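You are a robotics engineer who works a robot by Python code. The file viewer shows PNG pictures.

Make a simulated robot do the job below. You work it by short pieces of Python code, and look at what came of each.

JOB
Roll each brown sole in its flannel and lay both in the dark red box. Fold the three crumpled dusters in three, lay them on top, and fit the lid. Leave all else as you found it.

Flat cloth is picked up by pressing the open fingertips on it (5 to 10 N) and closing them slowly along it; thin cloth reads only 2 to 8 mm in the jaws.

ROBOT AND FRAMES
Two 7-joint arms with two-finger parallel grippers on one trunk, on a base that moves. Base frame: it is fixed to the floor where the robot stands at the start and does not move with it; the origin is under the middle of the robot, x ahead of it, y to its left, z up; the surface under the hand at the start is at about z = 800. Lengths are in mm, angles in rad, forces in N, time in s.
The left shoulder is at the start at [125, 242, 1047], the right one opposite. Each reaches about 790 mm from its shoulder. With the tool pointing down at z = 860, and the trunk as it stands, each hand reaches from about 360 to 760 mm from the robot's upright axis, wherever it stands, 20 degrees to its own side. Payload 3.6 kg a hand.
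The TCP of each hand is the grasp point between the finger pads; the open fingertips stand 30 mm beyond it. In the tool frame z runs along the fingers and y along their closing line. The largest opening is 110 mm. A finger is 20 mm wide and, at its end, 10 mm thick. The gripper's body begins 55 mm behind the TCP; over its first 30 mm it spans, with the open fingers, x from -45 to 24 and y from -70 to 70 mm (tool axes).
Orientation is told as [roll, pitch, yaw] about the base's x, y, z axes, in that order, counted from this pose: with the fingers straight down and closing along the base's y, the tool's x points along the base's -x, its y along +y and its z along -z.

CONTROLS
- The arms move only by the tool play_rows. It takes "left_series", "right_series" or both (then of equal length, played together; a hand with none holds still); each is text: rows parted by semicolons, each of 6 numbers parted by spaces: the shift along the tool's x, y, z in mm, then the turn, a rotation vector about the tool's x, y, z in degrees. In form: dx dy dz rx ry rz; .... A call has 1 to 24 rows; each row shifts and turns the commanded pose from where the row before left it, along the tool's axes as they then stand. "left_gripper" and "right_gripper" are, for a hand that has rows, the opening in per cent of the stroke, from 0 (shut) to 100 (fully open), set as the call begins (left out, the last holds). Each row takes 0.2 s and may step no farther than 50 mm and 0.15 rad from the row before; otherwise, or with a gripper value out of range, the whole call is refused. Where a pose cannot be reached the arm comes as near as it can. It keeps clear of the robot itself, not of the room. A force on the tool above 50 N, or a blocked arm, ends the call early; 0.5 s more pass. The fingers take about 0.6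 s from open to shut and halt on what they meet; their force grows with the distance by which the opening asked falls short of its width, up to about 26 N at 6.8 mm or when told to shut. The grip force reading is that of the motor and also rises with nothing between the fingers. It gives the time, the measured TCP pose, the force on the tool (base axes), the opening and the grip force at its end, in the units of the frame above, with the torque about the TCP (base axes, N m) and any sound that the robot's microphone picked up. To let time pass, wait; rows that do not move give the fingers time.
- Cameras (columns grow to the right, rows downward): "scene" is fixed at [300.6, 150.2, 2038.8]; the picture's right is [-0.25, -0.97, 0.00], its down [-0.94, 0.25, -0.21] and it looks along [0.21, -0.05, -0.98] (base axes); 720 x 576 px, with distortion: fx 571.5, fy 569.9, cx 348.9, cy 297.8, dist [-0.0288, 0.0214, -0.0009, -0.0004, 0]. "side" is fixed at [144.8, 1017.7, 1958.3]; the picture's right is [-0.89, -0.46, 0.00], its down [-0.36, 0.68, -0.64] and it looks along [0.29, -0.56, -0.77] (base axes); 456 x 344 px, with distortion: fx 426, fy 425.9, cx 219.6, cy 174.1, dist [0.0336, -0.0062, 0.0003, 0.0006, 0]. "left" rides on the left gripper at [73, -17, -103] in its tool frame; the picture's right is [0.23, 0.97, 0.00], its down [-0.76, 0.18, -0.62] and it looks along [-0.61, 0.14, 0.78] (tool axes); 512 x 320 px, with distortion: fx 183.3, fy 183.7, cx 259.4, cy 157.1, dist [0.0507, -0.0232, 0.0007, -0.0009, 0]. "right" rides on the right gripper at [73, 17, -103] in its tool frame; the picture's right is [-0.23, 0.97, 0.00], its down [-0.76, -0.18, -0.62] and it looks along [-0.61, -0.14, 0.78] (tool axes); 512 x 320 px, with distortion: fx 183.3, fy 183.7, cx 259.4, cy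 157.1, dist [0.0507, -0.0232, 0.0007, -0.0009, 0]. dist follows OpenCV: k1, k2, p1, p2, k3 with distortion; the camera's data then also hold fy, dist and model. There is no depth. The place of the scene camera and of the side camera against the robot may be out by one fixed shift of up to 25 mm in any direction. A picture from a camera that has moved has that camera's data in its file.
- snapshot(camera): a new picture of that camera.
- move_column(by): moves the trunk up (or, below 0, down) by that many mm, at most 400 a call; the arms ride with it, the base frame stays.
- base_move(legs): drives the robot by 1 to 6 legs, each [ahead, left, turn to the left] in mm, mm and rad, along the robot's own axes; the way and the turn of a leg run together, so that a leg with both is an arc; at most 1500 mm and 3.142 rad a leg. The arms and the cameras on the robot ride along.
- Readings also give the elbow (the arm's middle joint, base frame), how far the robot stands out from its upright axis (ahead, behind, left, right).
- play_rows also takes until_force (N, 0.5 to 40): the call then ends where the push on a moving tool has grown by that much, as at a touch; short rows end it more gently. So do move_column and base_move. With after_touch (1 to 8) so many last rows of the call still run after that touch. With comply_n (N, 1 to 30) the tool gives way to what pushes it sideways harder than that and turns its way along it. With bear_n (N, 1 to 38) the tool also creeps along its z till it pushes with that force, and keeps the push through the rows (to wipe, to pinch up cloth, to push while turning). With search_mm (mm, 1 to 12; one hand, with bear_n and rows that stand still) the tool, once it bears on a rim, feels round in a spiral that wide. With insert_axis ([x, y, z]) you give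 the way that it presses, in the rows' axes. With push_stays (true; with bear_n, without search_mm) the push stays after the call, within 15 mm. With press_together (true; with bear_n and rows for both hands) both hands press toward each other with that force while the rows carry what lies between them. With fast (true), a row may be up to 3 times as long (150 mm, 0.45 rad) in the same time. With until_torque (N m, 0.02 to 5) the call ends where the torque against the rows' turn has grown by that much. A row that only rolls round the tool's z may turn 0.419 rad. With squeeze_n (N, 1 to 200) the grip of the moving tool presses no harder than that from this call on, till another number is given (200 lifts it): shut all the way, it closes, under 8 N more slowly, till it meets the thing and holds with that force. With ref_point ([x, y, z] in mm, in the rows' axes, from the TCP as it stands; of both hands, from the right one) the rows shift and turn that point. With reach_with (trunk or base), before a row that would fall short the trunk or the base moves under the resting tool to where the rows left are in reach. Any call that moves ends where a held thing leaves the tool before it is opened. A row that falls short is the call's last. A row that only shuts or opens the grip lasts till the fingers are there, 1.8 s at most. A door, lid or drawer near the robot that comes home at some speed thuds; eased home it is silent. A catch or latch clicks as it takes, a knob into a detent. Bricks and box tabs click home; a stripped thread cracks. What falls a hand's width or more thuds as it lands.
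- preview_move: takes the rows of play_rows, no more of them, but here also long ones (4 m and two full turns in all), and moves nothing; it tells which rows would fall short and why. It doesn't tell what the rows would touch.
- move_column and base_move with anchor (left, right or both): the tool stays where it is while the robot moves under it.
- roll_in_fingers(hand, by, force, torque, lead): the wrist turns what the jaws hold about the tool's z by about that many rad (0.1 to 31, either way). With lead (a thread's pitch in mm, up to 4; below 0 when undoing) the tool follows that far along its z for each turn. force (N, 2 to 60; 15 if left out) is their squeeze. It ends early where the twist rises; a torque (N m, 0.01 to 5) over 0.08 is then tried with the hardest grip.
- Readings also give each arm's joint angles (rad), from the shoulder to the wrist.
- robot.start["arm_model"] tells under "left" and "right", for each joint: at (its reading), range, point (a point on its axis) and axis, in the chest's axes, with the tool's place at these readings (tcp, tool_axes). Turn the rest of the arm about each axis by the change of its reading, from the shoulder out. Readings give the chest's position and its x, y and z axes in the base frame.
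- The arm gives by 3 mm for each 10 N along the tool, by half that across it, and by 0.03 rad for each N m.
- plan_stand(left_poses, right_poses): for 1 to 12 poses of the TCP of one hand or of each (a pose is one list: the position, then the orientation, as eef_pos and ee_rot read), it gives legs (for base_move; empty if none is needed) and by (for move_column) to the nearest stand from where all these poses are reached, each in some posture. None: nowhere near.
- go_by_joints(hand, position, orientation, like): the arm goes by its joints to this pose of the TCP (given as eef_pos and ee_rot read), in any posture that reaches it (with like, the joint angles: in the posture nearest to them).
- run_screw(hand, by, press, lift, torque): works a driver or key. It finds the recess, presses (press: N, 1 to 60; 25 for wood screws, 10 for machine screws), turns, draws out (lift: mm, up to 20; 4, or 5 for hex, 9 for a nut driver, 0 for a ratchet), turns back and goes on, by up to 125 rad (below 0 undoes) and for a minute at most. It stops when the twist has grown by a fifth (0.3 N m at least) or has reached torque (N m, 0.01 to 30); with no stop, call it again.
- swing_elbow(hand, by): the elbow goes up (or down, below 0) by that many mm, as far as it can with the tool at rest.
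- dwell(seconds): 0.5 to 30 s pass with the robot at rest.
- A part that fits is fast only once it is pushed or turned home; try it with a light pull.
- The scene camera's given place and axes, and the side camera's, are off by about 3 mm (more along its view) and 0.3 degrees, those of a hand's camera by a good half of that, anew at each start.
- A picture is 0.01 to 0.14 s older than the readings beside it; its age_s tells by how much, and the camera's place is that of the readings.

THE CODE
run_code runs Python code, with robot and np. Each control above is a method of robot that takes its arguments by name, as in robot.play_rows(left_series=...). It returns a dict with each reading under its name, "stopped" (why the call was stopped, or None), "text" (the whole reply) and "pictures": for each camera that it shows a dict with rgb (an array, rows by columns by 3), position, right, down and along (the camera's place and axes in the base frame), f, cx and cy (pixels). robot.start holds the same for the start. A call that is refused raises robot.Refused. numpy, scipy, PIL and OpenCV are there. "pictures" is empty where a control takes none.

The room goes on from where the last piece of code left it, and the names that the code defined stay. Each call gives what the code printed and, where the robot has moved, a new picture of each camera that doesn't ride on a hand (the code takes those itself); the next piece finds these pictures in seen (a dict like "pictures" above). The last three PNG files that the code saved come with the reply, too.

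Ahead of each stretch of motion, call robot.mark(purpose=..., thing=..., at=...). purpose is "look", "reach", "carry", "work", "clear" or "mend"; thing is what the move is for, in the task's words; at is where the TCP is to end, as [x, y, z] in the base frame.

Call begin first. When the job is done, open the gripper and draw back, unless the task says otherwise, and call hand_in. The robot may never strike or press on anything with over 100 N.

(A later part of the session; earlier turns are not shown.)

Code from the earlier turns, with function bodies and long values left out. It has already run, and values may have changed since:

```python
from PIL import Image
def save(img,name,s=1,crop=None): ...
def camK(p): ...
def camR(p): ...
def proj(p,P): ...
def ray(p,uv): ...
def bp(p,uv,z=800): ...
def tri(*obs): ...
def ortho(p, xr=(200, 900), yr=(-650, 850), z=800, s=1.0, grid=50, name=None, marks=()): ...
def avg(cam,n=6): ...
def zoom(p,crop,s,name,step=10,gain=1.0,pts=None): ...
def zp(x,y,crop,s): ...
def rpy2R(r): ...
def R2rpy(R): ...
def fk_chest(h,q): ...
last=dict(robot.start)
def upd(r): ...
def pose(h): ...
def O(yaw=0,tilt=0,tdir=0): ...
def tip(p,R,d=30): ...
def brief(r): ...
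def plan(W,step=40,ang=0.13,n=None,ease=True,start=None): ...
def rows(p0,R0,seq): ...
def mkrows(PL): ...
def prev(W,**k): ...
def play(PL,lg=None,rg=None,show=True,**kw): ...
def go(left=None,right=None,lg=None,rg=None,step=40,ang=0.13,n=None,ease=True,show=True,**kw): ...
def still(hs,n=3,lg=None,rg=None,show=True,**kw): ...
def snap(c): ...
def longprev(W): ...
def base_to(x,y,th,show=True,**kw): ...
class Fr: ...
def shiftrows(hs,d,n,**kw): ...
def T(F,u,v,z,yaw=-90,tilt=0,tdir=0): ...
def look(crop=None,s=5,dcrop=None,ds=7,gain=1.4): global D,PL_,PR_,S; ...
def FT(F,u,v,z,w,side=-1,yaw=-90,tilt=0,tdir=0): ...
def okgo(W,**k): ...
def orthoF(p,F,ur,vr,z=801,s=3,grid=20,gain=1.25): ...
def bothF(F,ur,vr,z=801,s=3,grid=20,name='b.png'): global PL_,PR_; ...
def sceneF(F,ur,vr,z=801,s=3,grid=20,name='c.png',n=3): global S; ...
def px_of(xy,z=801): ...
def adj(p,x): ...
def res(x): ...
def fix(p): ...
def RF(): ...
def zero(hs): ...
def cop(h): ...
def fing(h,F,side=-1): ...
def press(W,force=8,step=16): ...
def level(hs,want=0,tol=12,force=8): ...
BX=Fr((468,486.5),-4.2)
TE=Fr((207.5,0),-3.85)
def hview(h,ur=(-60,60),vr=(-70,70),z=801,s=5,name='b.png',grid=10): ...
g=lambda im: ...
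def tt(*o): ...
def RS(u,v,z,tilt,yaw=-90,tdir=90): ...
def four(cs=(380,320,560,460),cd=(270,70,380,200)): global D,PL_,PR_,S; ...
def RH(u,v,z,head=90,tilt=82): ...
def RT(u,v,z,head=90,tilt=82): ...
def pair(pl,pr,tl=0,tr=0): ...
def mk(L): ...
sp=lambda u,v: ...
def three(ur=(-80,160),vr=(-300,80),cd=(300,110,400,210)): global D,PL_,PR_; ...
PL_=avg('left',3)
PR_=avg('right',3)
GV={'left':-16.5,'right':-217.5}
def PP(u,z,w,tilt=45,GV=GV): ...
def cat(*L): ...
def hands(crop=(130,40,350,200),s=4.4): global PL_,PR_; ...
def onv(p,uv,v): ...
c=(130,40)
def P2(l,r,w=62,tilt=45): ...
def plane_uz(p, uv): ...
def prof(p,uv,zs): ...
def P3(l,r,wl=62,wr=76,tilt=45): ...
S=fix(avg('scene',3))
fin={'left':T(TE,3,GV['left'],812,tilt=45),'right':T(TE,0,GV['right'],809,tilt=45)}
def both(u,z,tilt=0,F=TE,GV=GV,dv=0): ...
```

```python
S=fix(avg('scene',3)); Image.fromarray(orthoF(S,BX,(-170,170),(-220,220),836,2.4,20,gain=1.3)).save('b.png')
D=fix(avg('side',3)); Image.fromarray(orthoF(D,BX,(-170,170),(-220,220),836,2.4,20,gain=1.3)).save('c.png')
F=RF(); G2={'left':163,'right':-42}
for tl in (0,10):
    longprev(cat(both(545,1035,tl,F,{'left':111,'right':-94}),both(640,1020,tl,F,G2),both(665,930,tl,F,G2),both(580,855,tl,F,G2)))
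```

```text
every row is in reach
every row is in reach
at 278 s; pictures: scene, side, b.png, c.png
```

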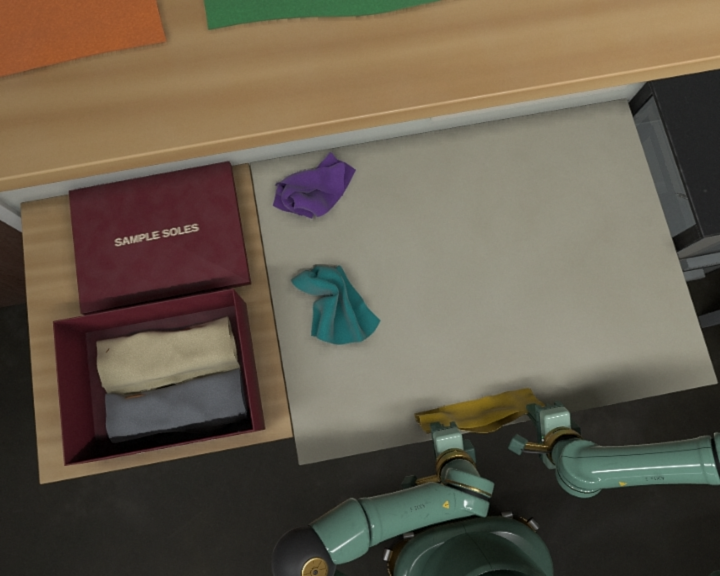

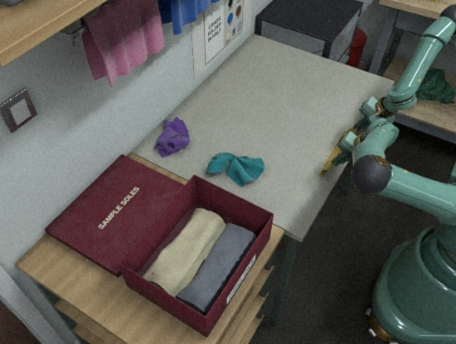

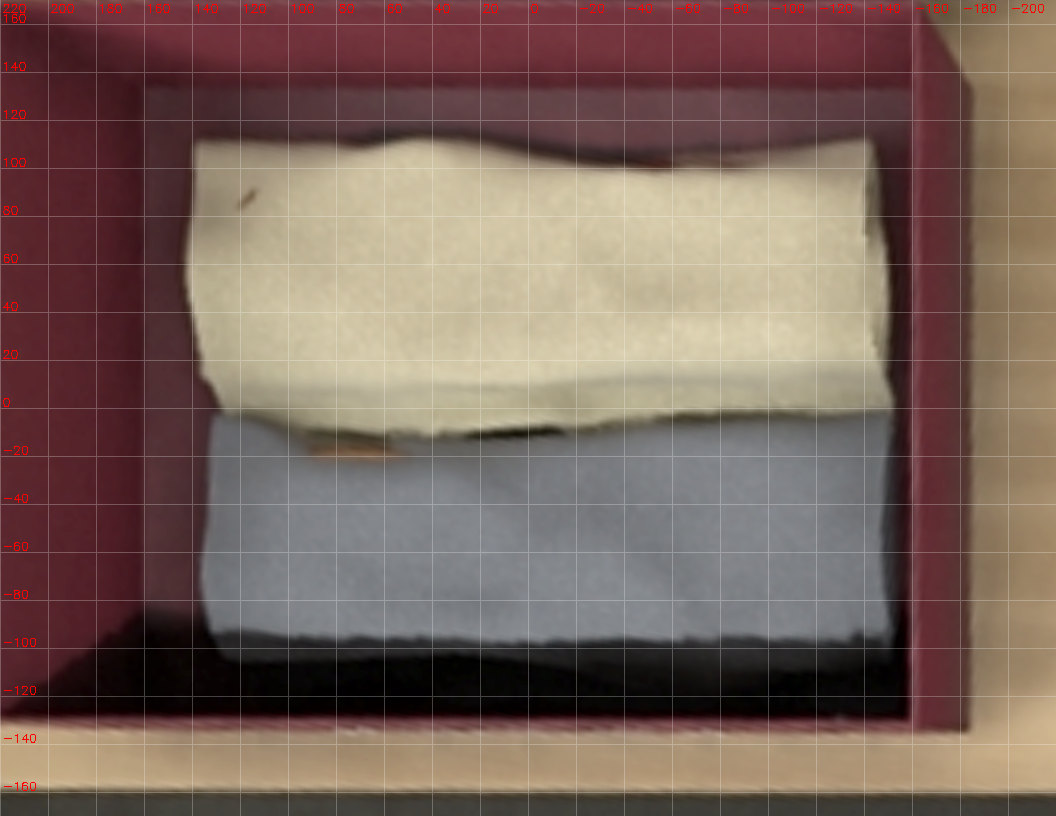

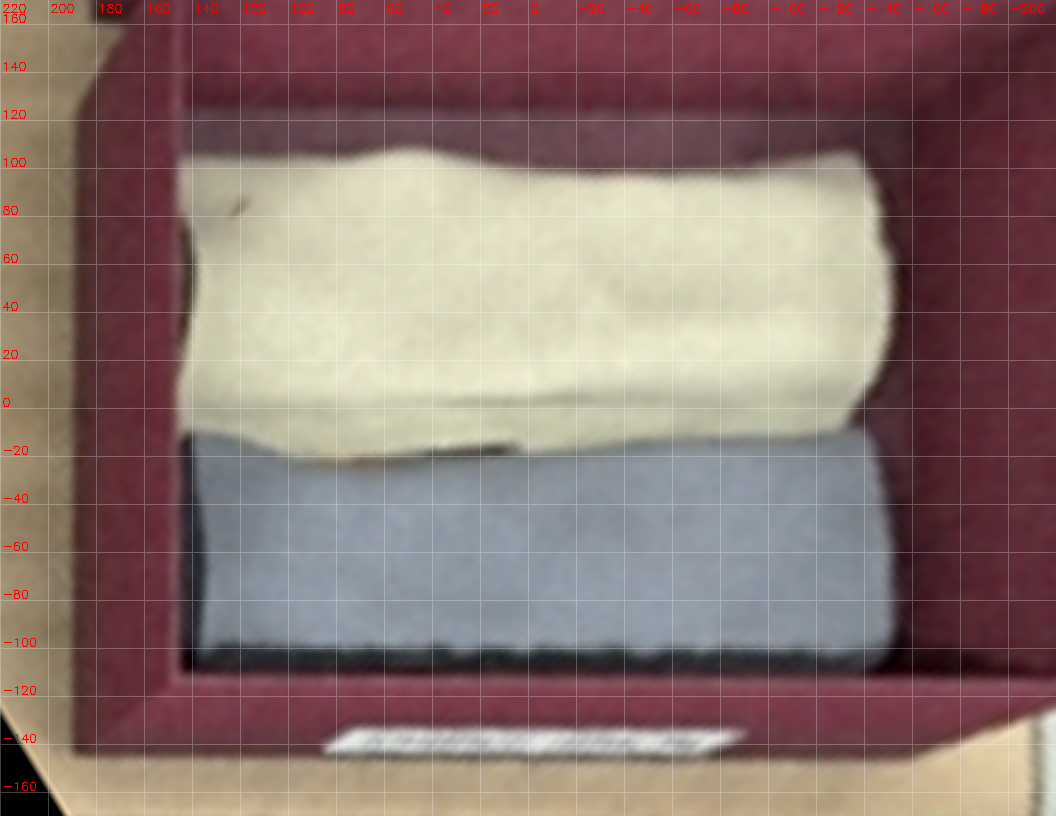

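```python
GV={'left':-14.5,'right':-219.5}
okgo(cat(both(45,930,14),both(50,1035,6)),step=35)
b=BX(-545,-60,0)
base_to(b[0],b[1],np.radians(BX.deg))
print([BX.inv(pose(h)[0]) for h in ('left','right')],last['left_elbow'],last['right_elbow'])
hands((130,20,350,180))
```

```text
7 rows: every row is in reach
t=279.5 stopped=None
 l p=[253.7, -19.7, 1065.1] rpy=[5.9, 0.1, -93.8] F=[0.2, 0.0, -0.2] w=2.2 g=26.5 q=[2.58, 0.43, -1.89, 1.59, 2.7, -1.86, 0.08]
 r p=[239.1, -219.7, 1064.9] rpy=[6.2, -0.2, -93.9] F=[0.1, 1.0, 0.2] w=2.0 g=26.1 q=[2.7, 0.34, -2.06, 1.56, -1.41, 1.7, -1.09]
t=283.1 stopped=None
 l p=[462.9, 529.0, 1064.7] rpy=[6.0, 0.1, -93.9] F=[0.4, 0.0, -0.2] w=2.2 g=25.9 q=[2.58, 0.44, -1.89, 1.59, 2.7, -1.86, 0.08]
 r p=[447.4, 328.9, 1065.0] rpy=[6.3, -0.2, -94.1] F=[0.3, 1.0, 0.2] w=2.0 g=26.5 q=[2.7, 0.34, -2.06, 1.57, -1.41, 1.7, -1.09]
 base [-81.4, 461.8, -0.076]
[array([  -8.2,   42. , 1064.7]), array([  -9. , -158.7, 1065. ])] [298.0, 780.1, 1234.0] [233.1, 115.1, 1262.0]
at 283 s; pictures: scene, side, a.png, b.png
```

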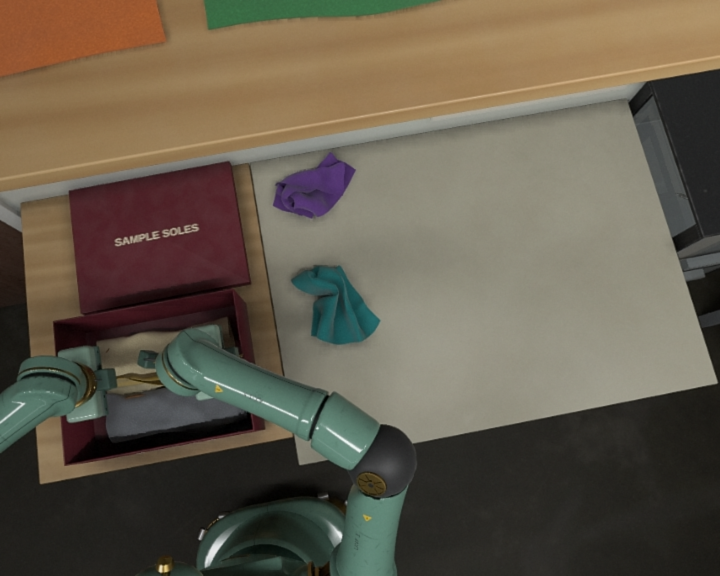

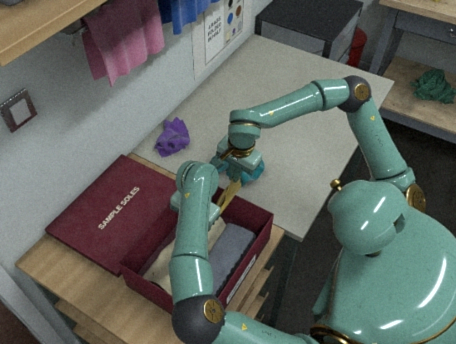

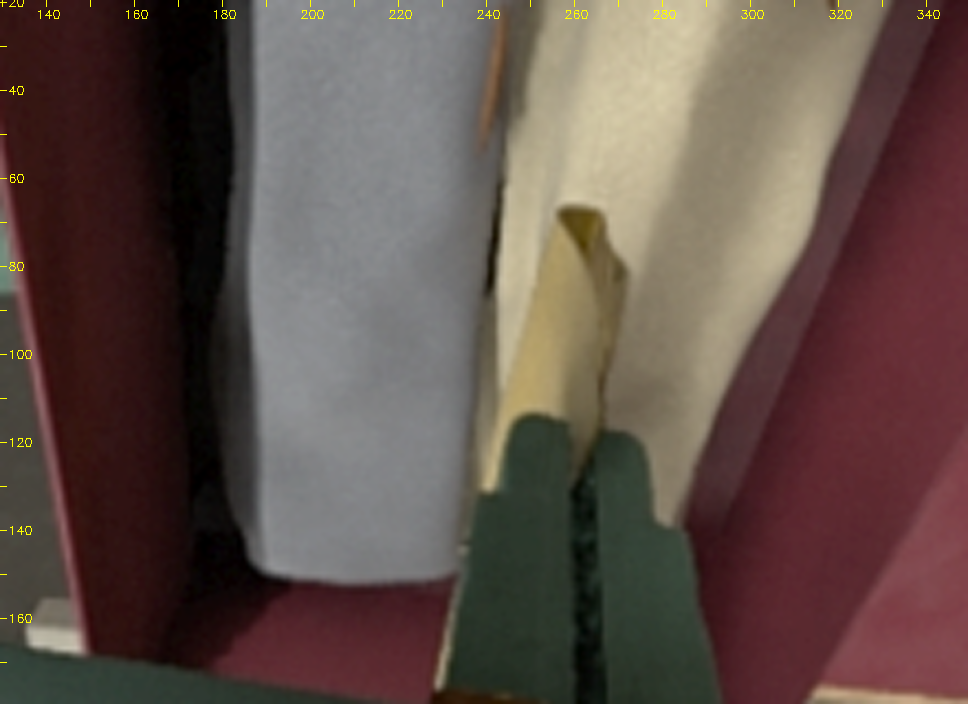

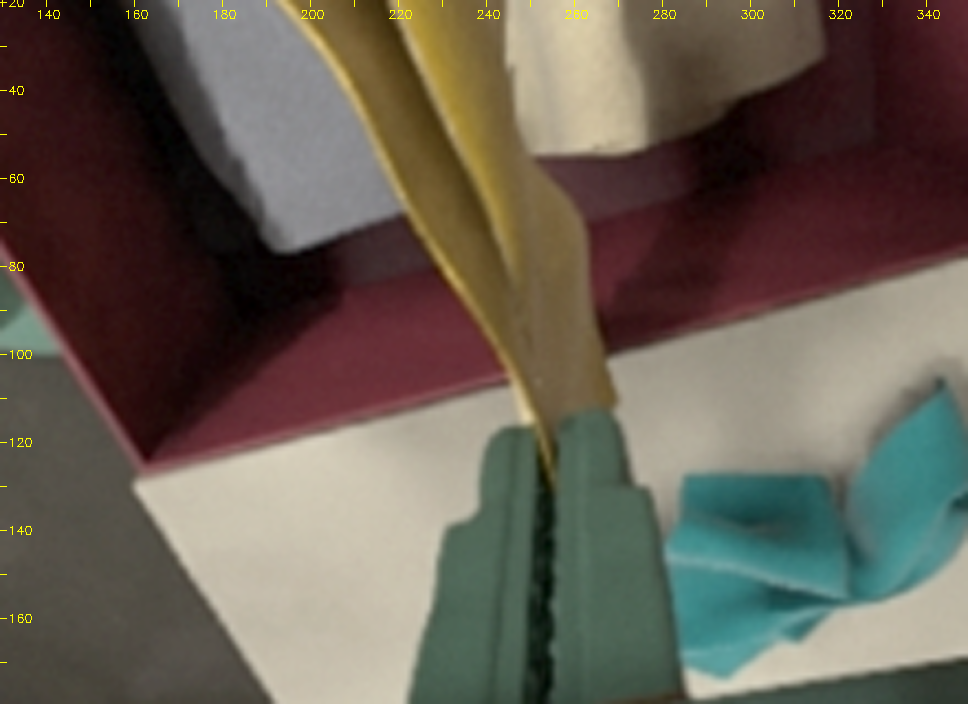

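```python
GB={'left':97,'right':-105}
W=cat(both(70,1005,4,BX,GB),both(100,935,2,BX,GB),both(97,908,2,BX,GB),both(72,882,5,BX,GB),both(46,862,9,BX,GB),both(28,852,12,BX,GB))
okgo(W,step=22)
print(last['left_elbow'],last['right_elbow'])
hands((130,20,390,200),3.8)
```

```text
15 rows: every row is in reach
t=287.1 stopped=None
 l p=[496.5, 582.2, 881.4] rpy=[11.9, -0.1, -94.1] F=[0.3, -0.3, 0.1] w=2.2 g=26.2 q=[2.22, 0.64, -1.96, 1.84, 2.03, -1.48, 0.03]
 r p=[481.1, 379.4, 881.7] rpy=[11.8, 0.2, -94.0] F=[0.6, 1.2, 0.7] w=2.0 g=26.0 q=[2.36, 0.19, -2.14, 1.65, -1.63, 1.23, -0.61]
[327.1, 836.2, 1130.1] [303.0, 154.0, 1182.0]
at 287 s; pictures: scene, side, a.png, b.png
```

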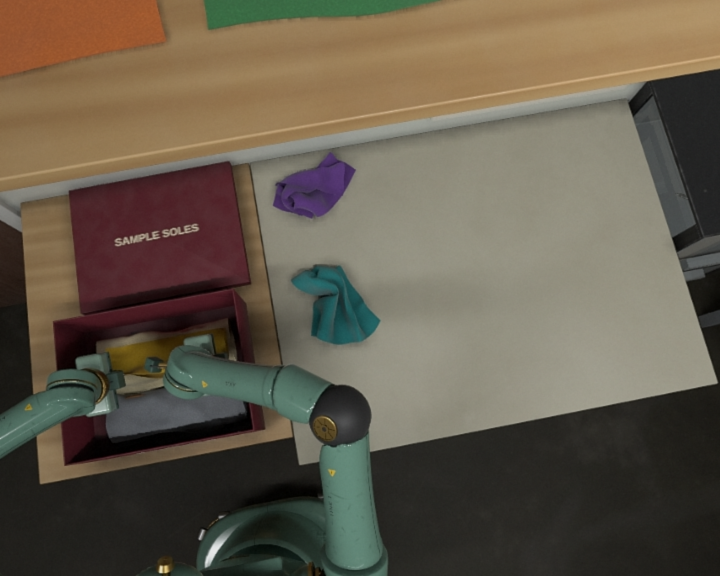

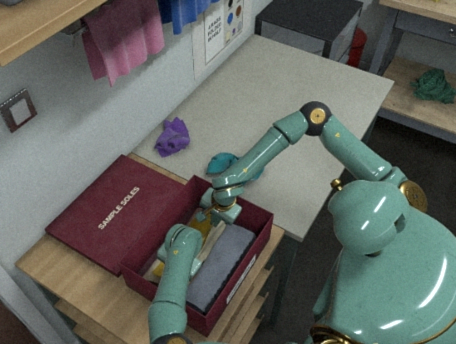

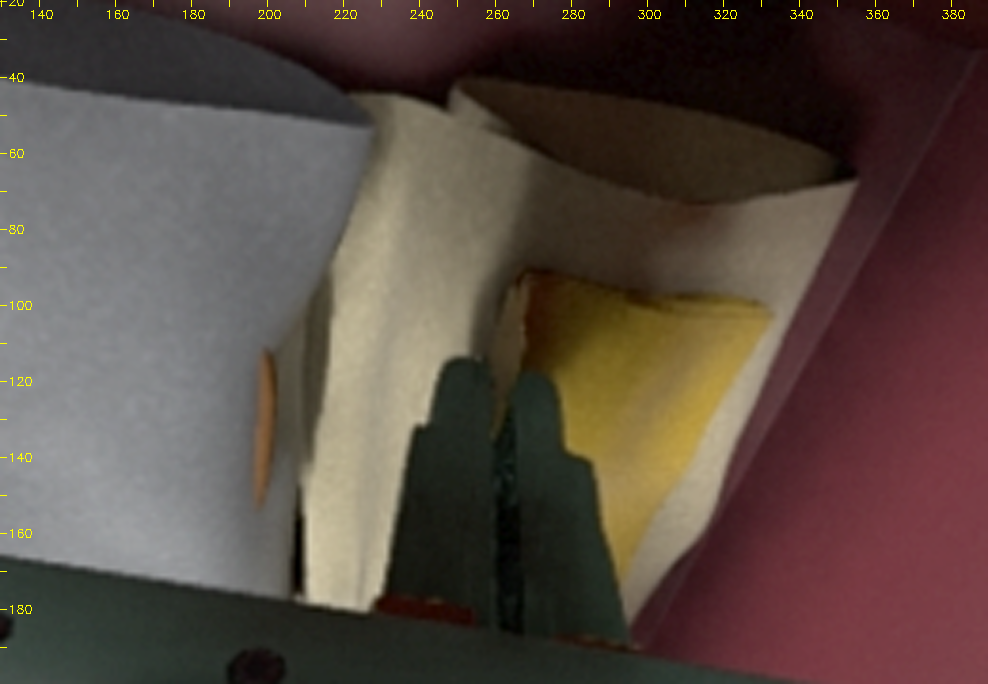

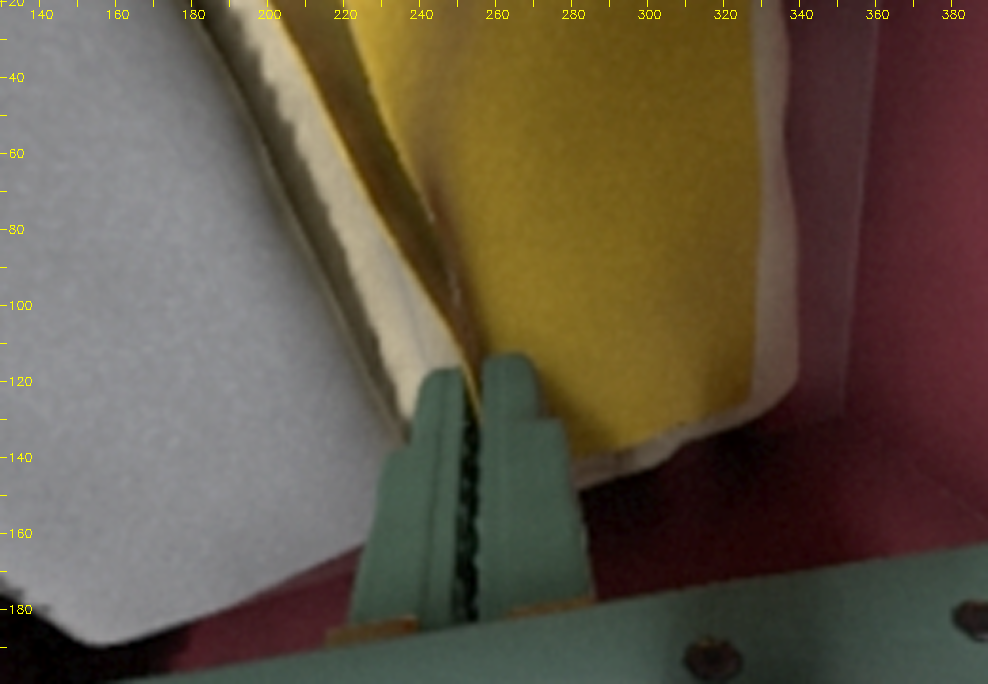

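```python
robot.mark(purpose='clear',thing='let go of yellow duster in the box',at=[float(v) for v in BX(-20,97,1020)])
go(**cat(both(14,853,12,BX,GB),both(-4,856,12,BX,GB)),lg=36,rg=36,n=3,ease=False,show=False)
okgo(cat(both(-10,885,8,BX,GB),both(-15,985,0,BX,GB)),step=35,lg=50,rg=50)
PL_=avg('left',2); PR_=avg('right',2)
Image.fromarray(orthoF(PL_,BX,(-60,140),(-160,160),842,3,20,gain=1.4)).save('a.png')
zoom(PR_,(130,0,390,180),3.8,'b.png',gain=1.3)
sceneF(TE,(200,460),(-20,260),803,3.6,20,'c.png')
```

```text
5 rows: every row is in reach
t=290.3 stopped=None
 l p=[460.2, 583.1, 1016.0] rpy=[0.1, 0.4, -94.6] F=[0.3, -0.4, 0.0] w=50.2 g=0.1 q=[2.5, 0.59, -1.93, 1.69, 2.67, -1.86, 0.02]
 r p=[444.5, 382.2, 1014.5] rpy=[0.1, 0.3, -94.2] F=[0.2, 0.8, -0.3] w=50.0 g=0.1 q=[2.55, 0.21, -2.02, 1.5, -1.37, 1.67, -1.0]
at 290 s; pictures: scene, side, a.png, b.png, c.png
```

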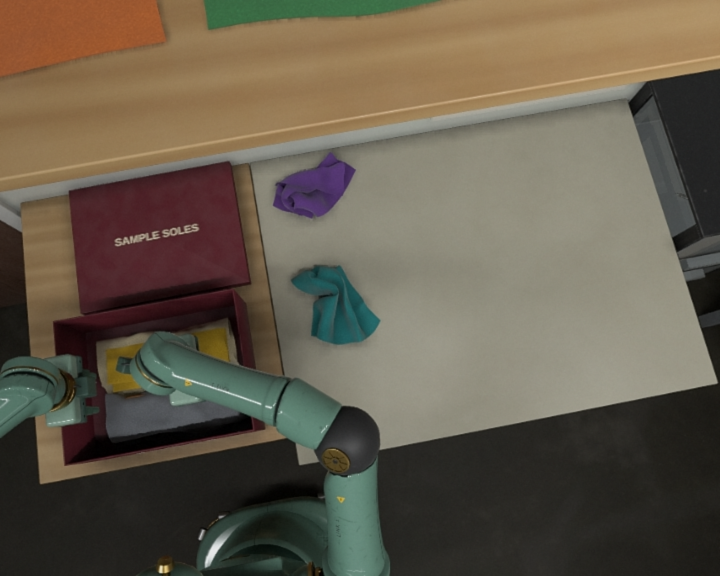

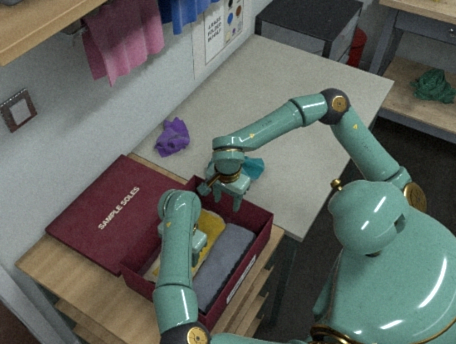

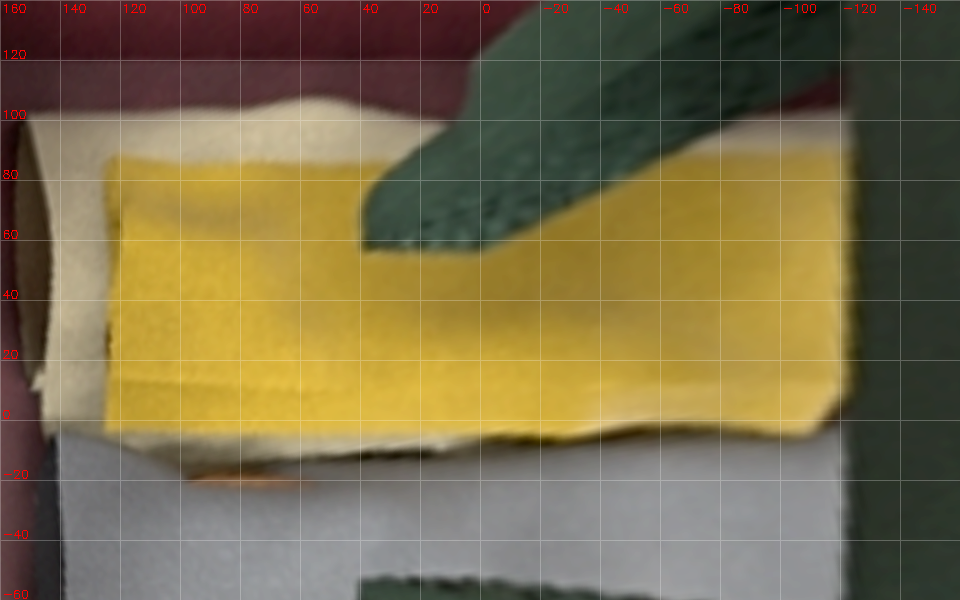

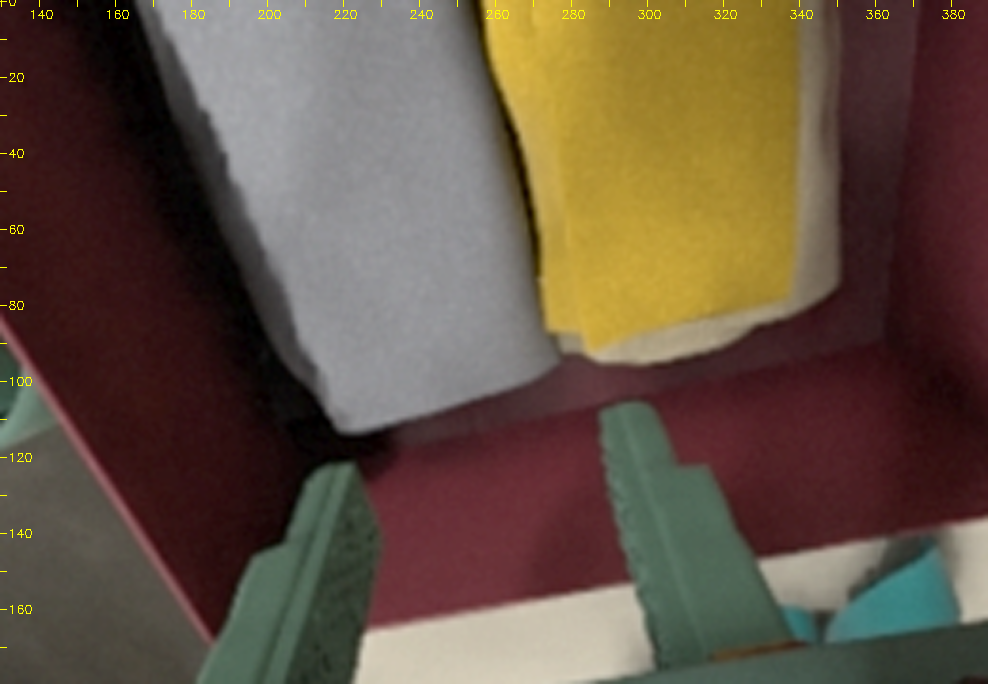

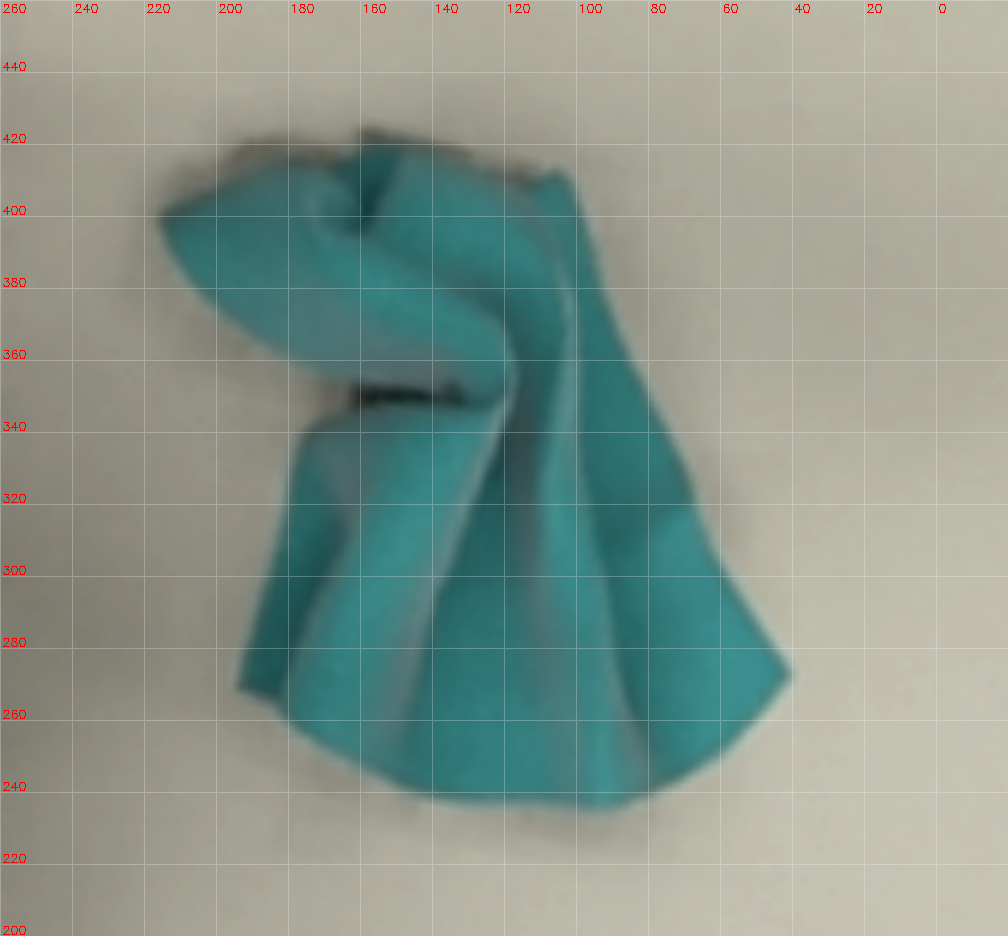

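```python
A=TE(272,40,0); FAa=Fr(A[:2],TE.deg+38)
robot.mark(purpose='reach',thing='teal duster, right corner',at=[float(v) for v in FAa(27,15,830)])
b=TE(-380,95,0); base_to(b[0],b[1],np.radians(TE.deg),show=False); print(last['robot x, y, heading'])
W={'left':[T(TE,235,262,945,yaw=-97),T(TE,265,262,900,yaw=-105)],'right':[T(TE,245,48,925,yaw=-68),T(FAa,27,15,842)]}
okgo(W,step=35)
Fh,im=hview('right',(-70,70),(-70,70),801,5,'b.png',10)
```

```text
[-166.3, 114.3, -0.06]
7 rows: every row is in reach
t=295.5 stopped=None
 l p=[488.8, 242.2, 930.4] rpy=[-0.1, 0.1, -108.5] F=[0.1, -0.1, 0.1] w=50.2 g=0.0 q=[2.14, 0.42, -1.82, 1.19, 2.45, -1.87, -0.49]
 r p=[495.4, 48.8, 871.9] rpy=[0.0, 0.0, -55.8] F=[0.3, 0.9, 0.1] w=50.0 g=0.1 q=[2.09, -0.08, -2.13, 0.74, -1.48, 1.64, -2.02]
at 296 s; pictures: scene, side, b.png
```

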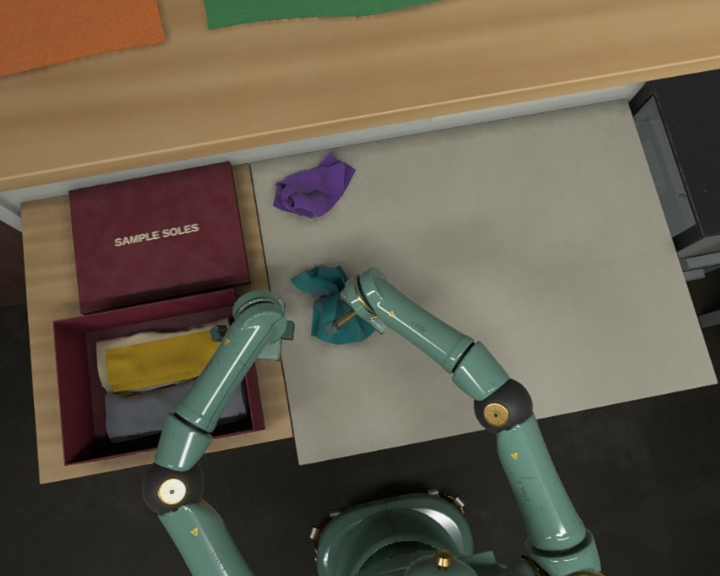

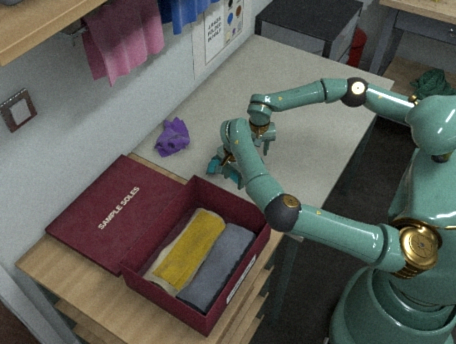

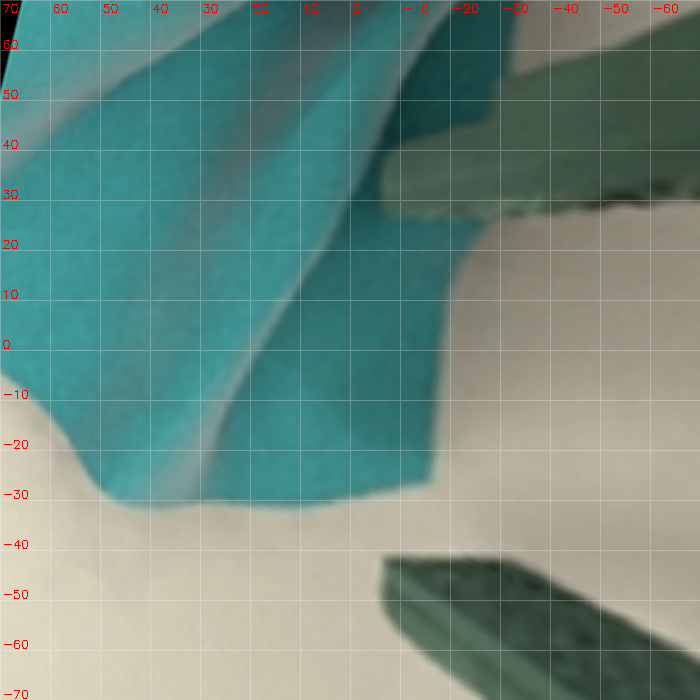

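```python
press({'right':[T(Fh,-1,-3,801)]})
Fh,im=hview('right',(-70,70),(-70,70),801,5,'b.png',10)
```

```text
right [496.6, 45.5, 827.9] load/cop [7.4, 2.2, 13.5]
at 298 s; pictures: scene, side, b.png
```

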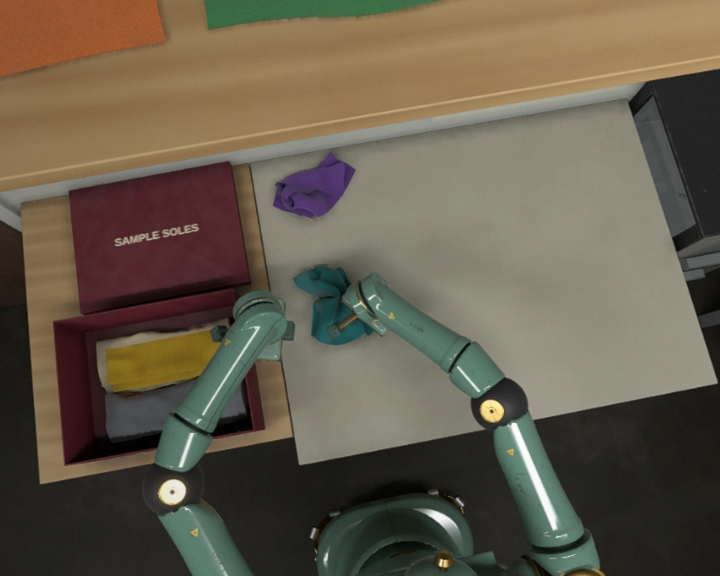

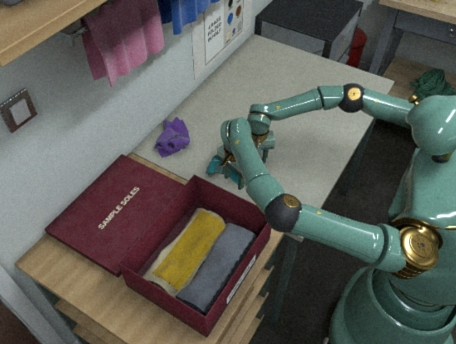

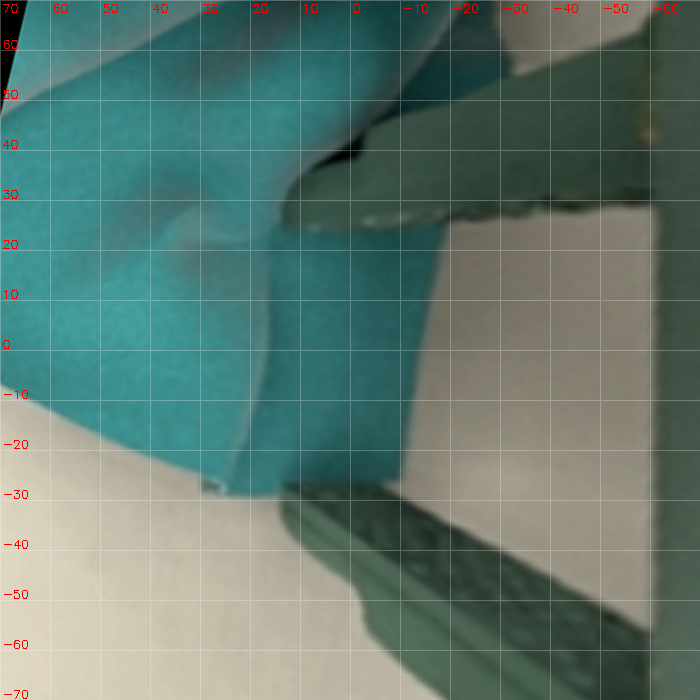

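```python
robot.mark(purpose='work',thing='pinch teal duster, right corner',at=last['right_eef_pos'])
still(['right'],n=5,rg=0,bear_n=8,squeeze_n=200)
Fh,im=hview('right',(-70,70),(-70,70),801,5,'b.png',10)
```

```text
t=301.6 stopped=None
 l p=[488.6, 242.3, 931.0] rpy=[-0.1, 0.1, -108.6] F=[0.2, -0.4, 0.0] w=50.2 g=0.1 q=[2.14, 0.41, -1.82, 1.19, 2.45, -1.87, -0.49]
 r p=[497.0, 46.2, 828.2] rpy=[0.4, -0.2, -56.1] F=[2.5, 1.5, 7.5] w=2.0 g=25.9 q=[2.01, -0.08, -2.13, 0.74, -1.5, 1.55, -1.97]
at 302 s; pictures: scene, side, b.png
```

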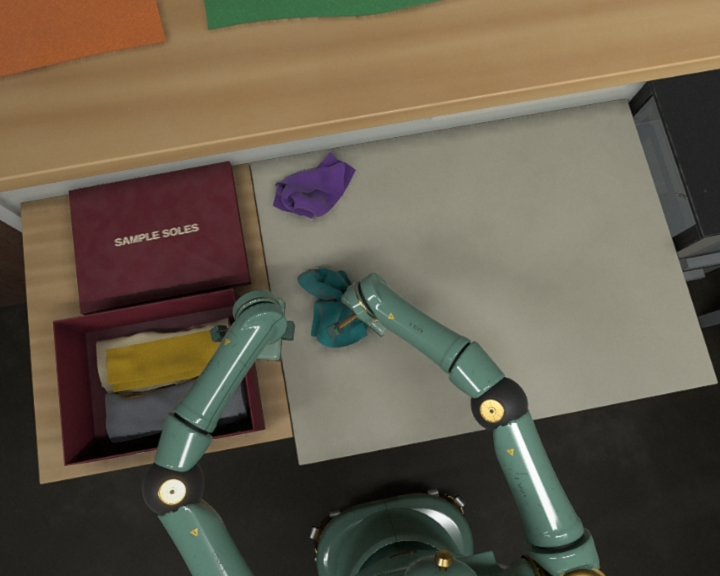

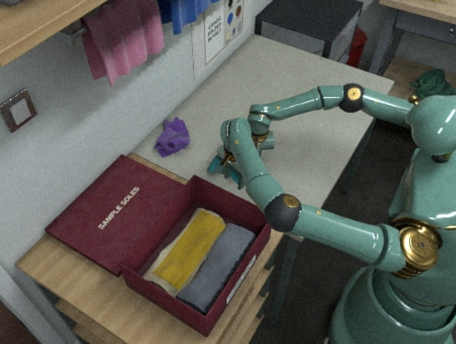

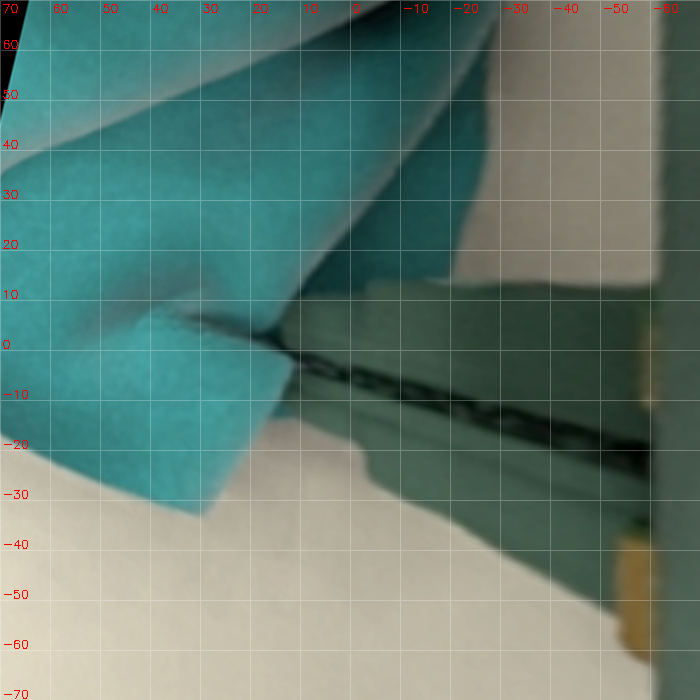

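```python
W={'left':[T(TE,268,255,898,yaw=-104),T(TE,275,225,885,yaw=-102),T(TE,280,185,868,yaw=-100)],
   'right':[T(TE,283,50,813,yaw=-57),T(TE,275,0,816,yaw=-75),T(TE,268,-60,816,yaw=-90)]}
robot.mark(purpose='work',thing='straighten teal duster edge',at=[float(v) for v in W['right'][-1][0]])
okgo(W,step=22)
sceneF(TE,(180,460),(-100,260),803,2.8,20,'c.png')
Fh,im=hview('left',(-90,90),(-120,80),801,4.5,'b.png',10)
```

```text
8 rows: every row is in reach
t=303.7 stopped=None
 l p=[499.0, 165.8, 898.7] rpy=[0.3, 0.0, -104.3] F=[0.3, -0.1, -0.1] w=50.2 g=0.0 q=[2.07, 0.19, -1.84, 1.0, 2.42, -1.79, -0.43]
 r p=[470.8, -79.1, 841.6] rpy=[-0.4, 0.0, -93.5] F=[0.4, 0.4, 0.1] w=2.0 g=26.1 q=[2.14, 0.31, -2.16, 1.19, -1.53, 1.46, -1.28]
at 304 s; pictures: scene, side, c.png, b.png
```

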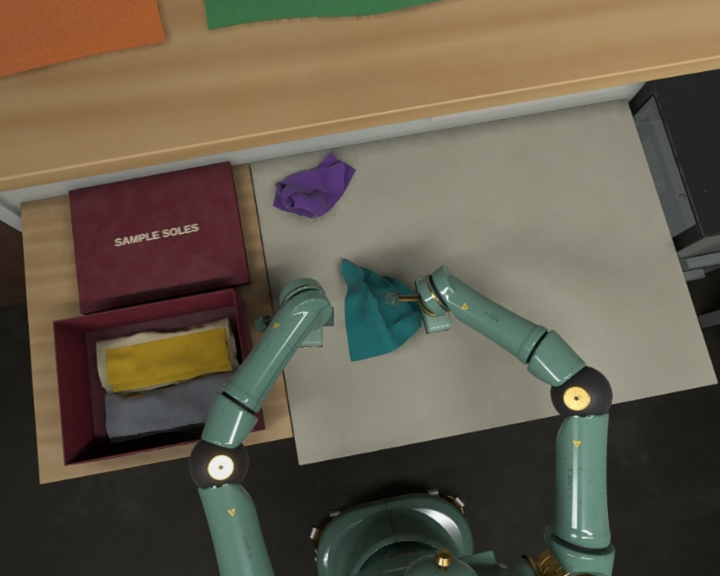

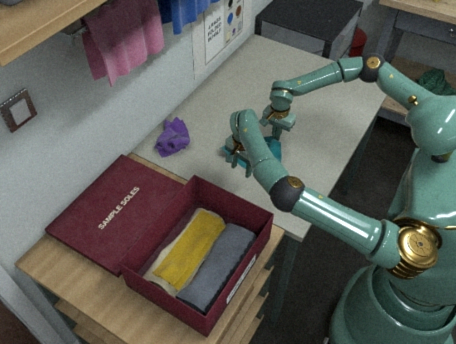

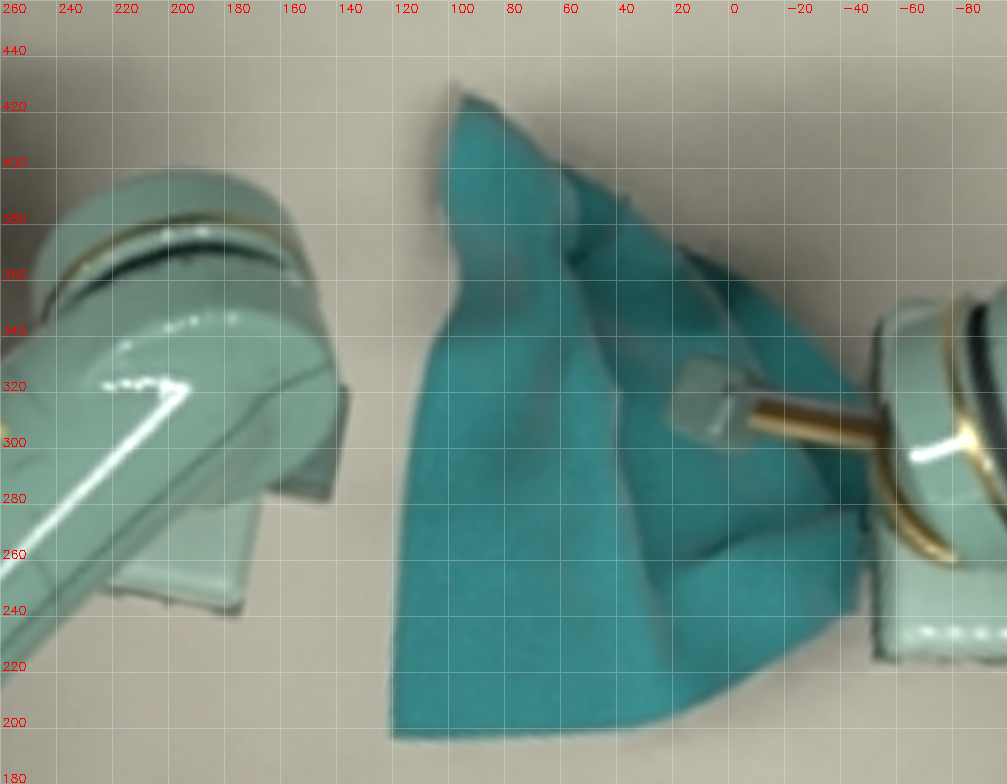

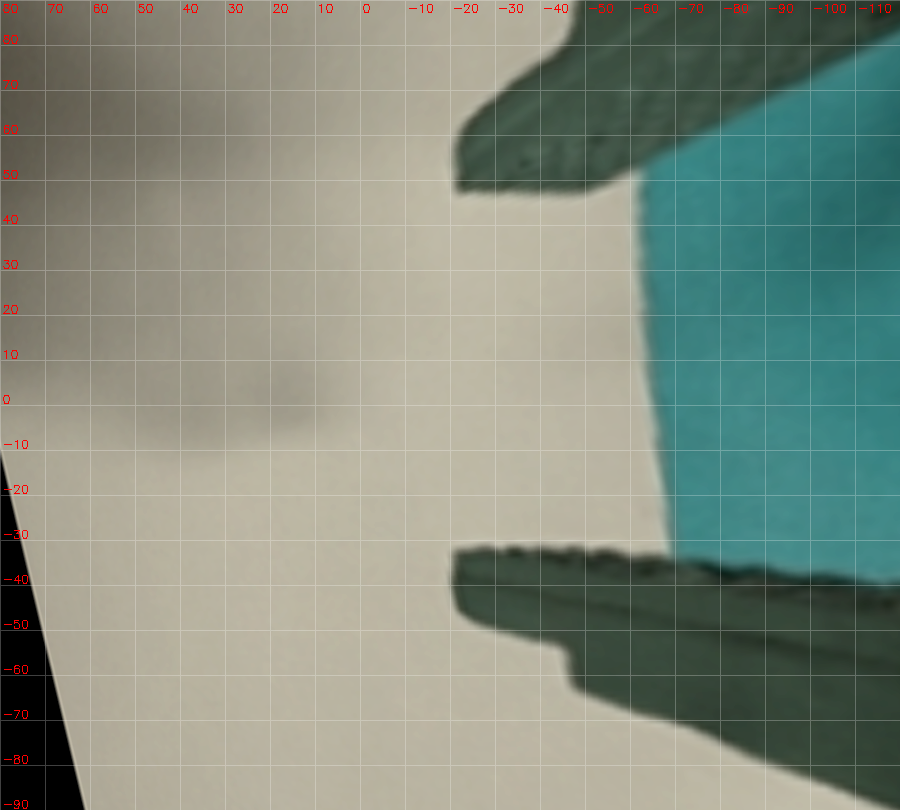

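```python
robot.mark(purpose='reach',thing='teal duster, left corner',at=[float(v) for v in TE(223,107,830)])
okgo({'left':[T(TE,240,130,852,yaw=-95),T(TE,224,107,828,yaw=-91,tilt=0.5,tdir=180)]},step=28)
Fh,im=hview('left',(-70,70),(-70,70),801,5,'b.png',10)
```

```text
5 rows: every row is in reach
t=305.2 stopped=None
 l p=[438.1, 91.2, 857.5] rpy=[-0.7, 0.0, -94.4] F=[0.2, -0.2, 0.1] w=50.2 g=0.1 q=[2.07, 0.08, -1.92, 1.18, 2.39, -1.62, -0.08]
 r p=[470.7, -78.8, 841.6] rpy=[-0.4, 0.0, -93.4] F=[0.2, 0.7, 0.2] w=2.0 g=26.0 q=[2.14, 0.31, -2.16, 1.19, -1.53, 1.46, -1.28]
at 305 s; pictures: scene, side, b.png
```

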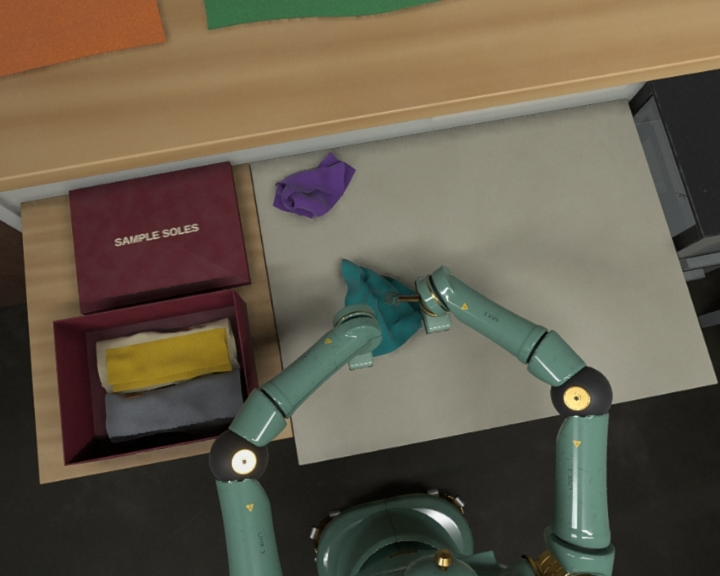

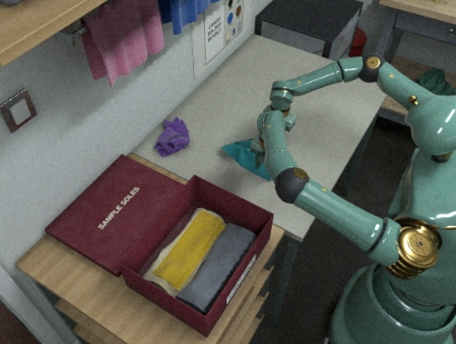

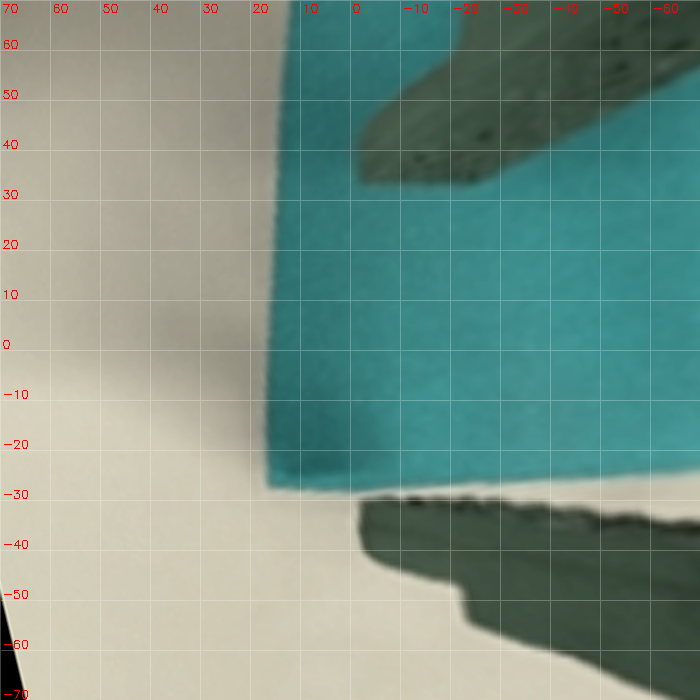

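```python
press({'left':[T(Fh,-0.5,2,802.5,tilt=0.5,tdir=180)]})
level(['left'],want=6,tol=13)
robot.mark(purpose='work',thing='pinch teal duster, left corner',at=last['left_eef_pos'])
still(['left'],n=5,lg=0,bear_n=8,squeeze_n=200)
Fh,im=hview('left',(-70,70),(-70,70),801,5,'b.png',10)
```

```text
left [437.9, 93.7, 829.9] load/cop [7.8, -0.8, 25.8]
 levelled left -0.5 [7.9, 4.5, -11.1]
 levelled left 0.5 [8.1, 0.9, 16.7]
t=314.4 stopped=None
 l p=[438.9, 93.0, 829.9] rpy=[-0.2, -0.3, -94.6] F=[2.3, -0.8, 7.7] w=4.0 g=4.4 q=[2.01, 0.09, -1.92, 1.19, 2.31, -1.57, -0.09]
 r p=[470.3, -78.7, 841.9] rpy=[-0.3, 0.0, -93.4] F=[0.5, 0.6, 0.0] w=2.0 g=26.2 q=[2.14, 0.31, -2.16, 1.19, -1.53, 1.46, -1.28]
at 314 s; pictures: scene, side, b.png
```

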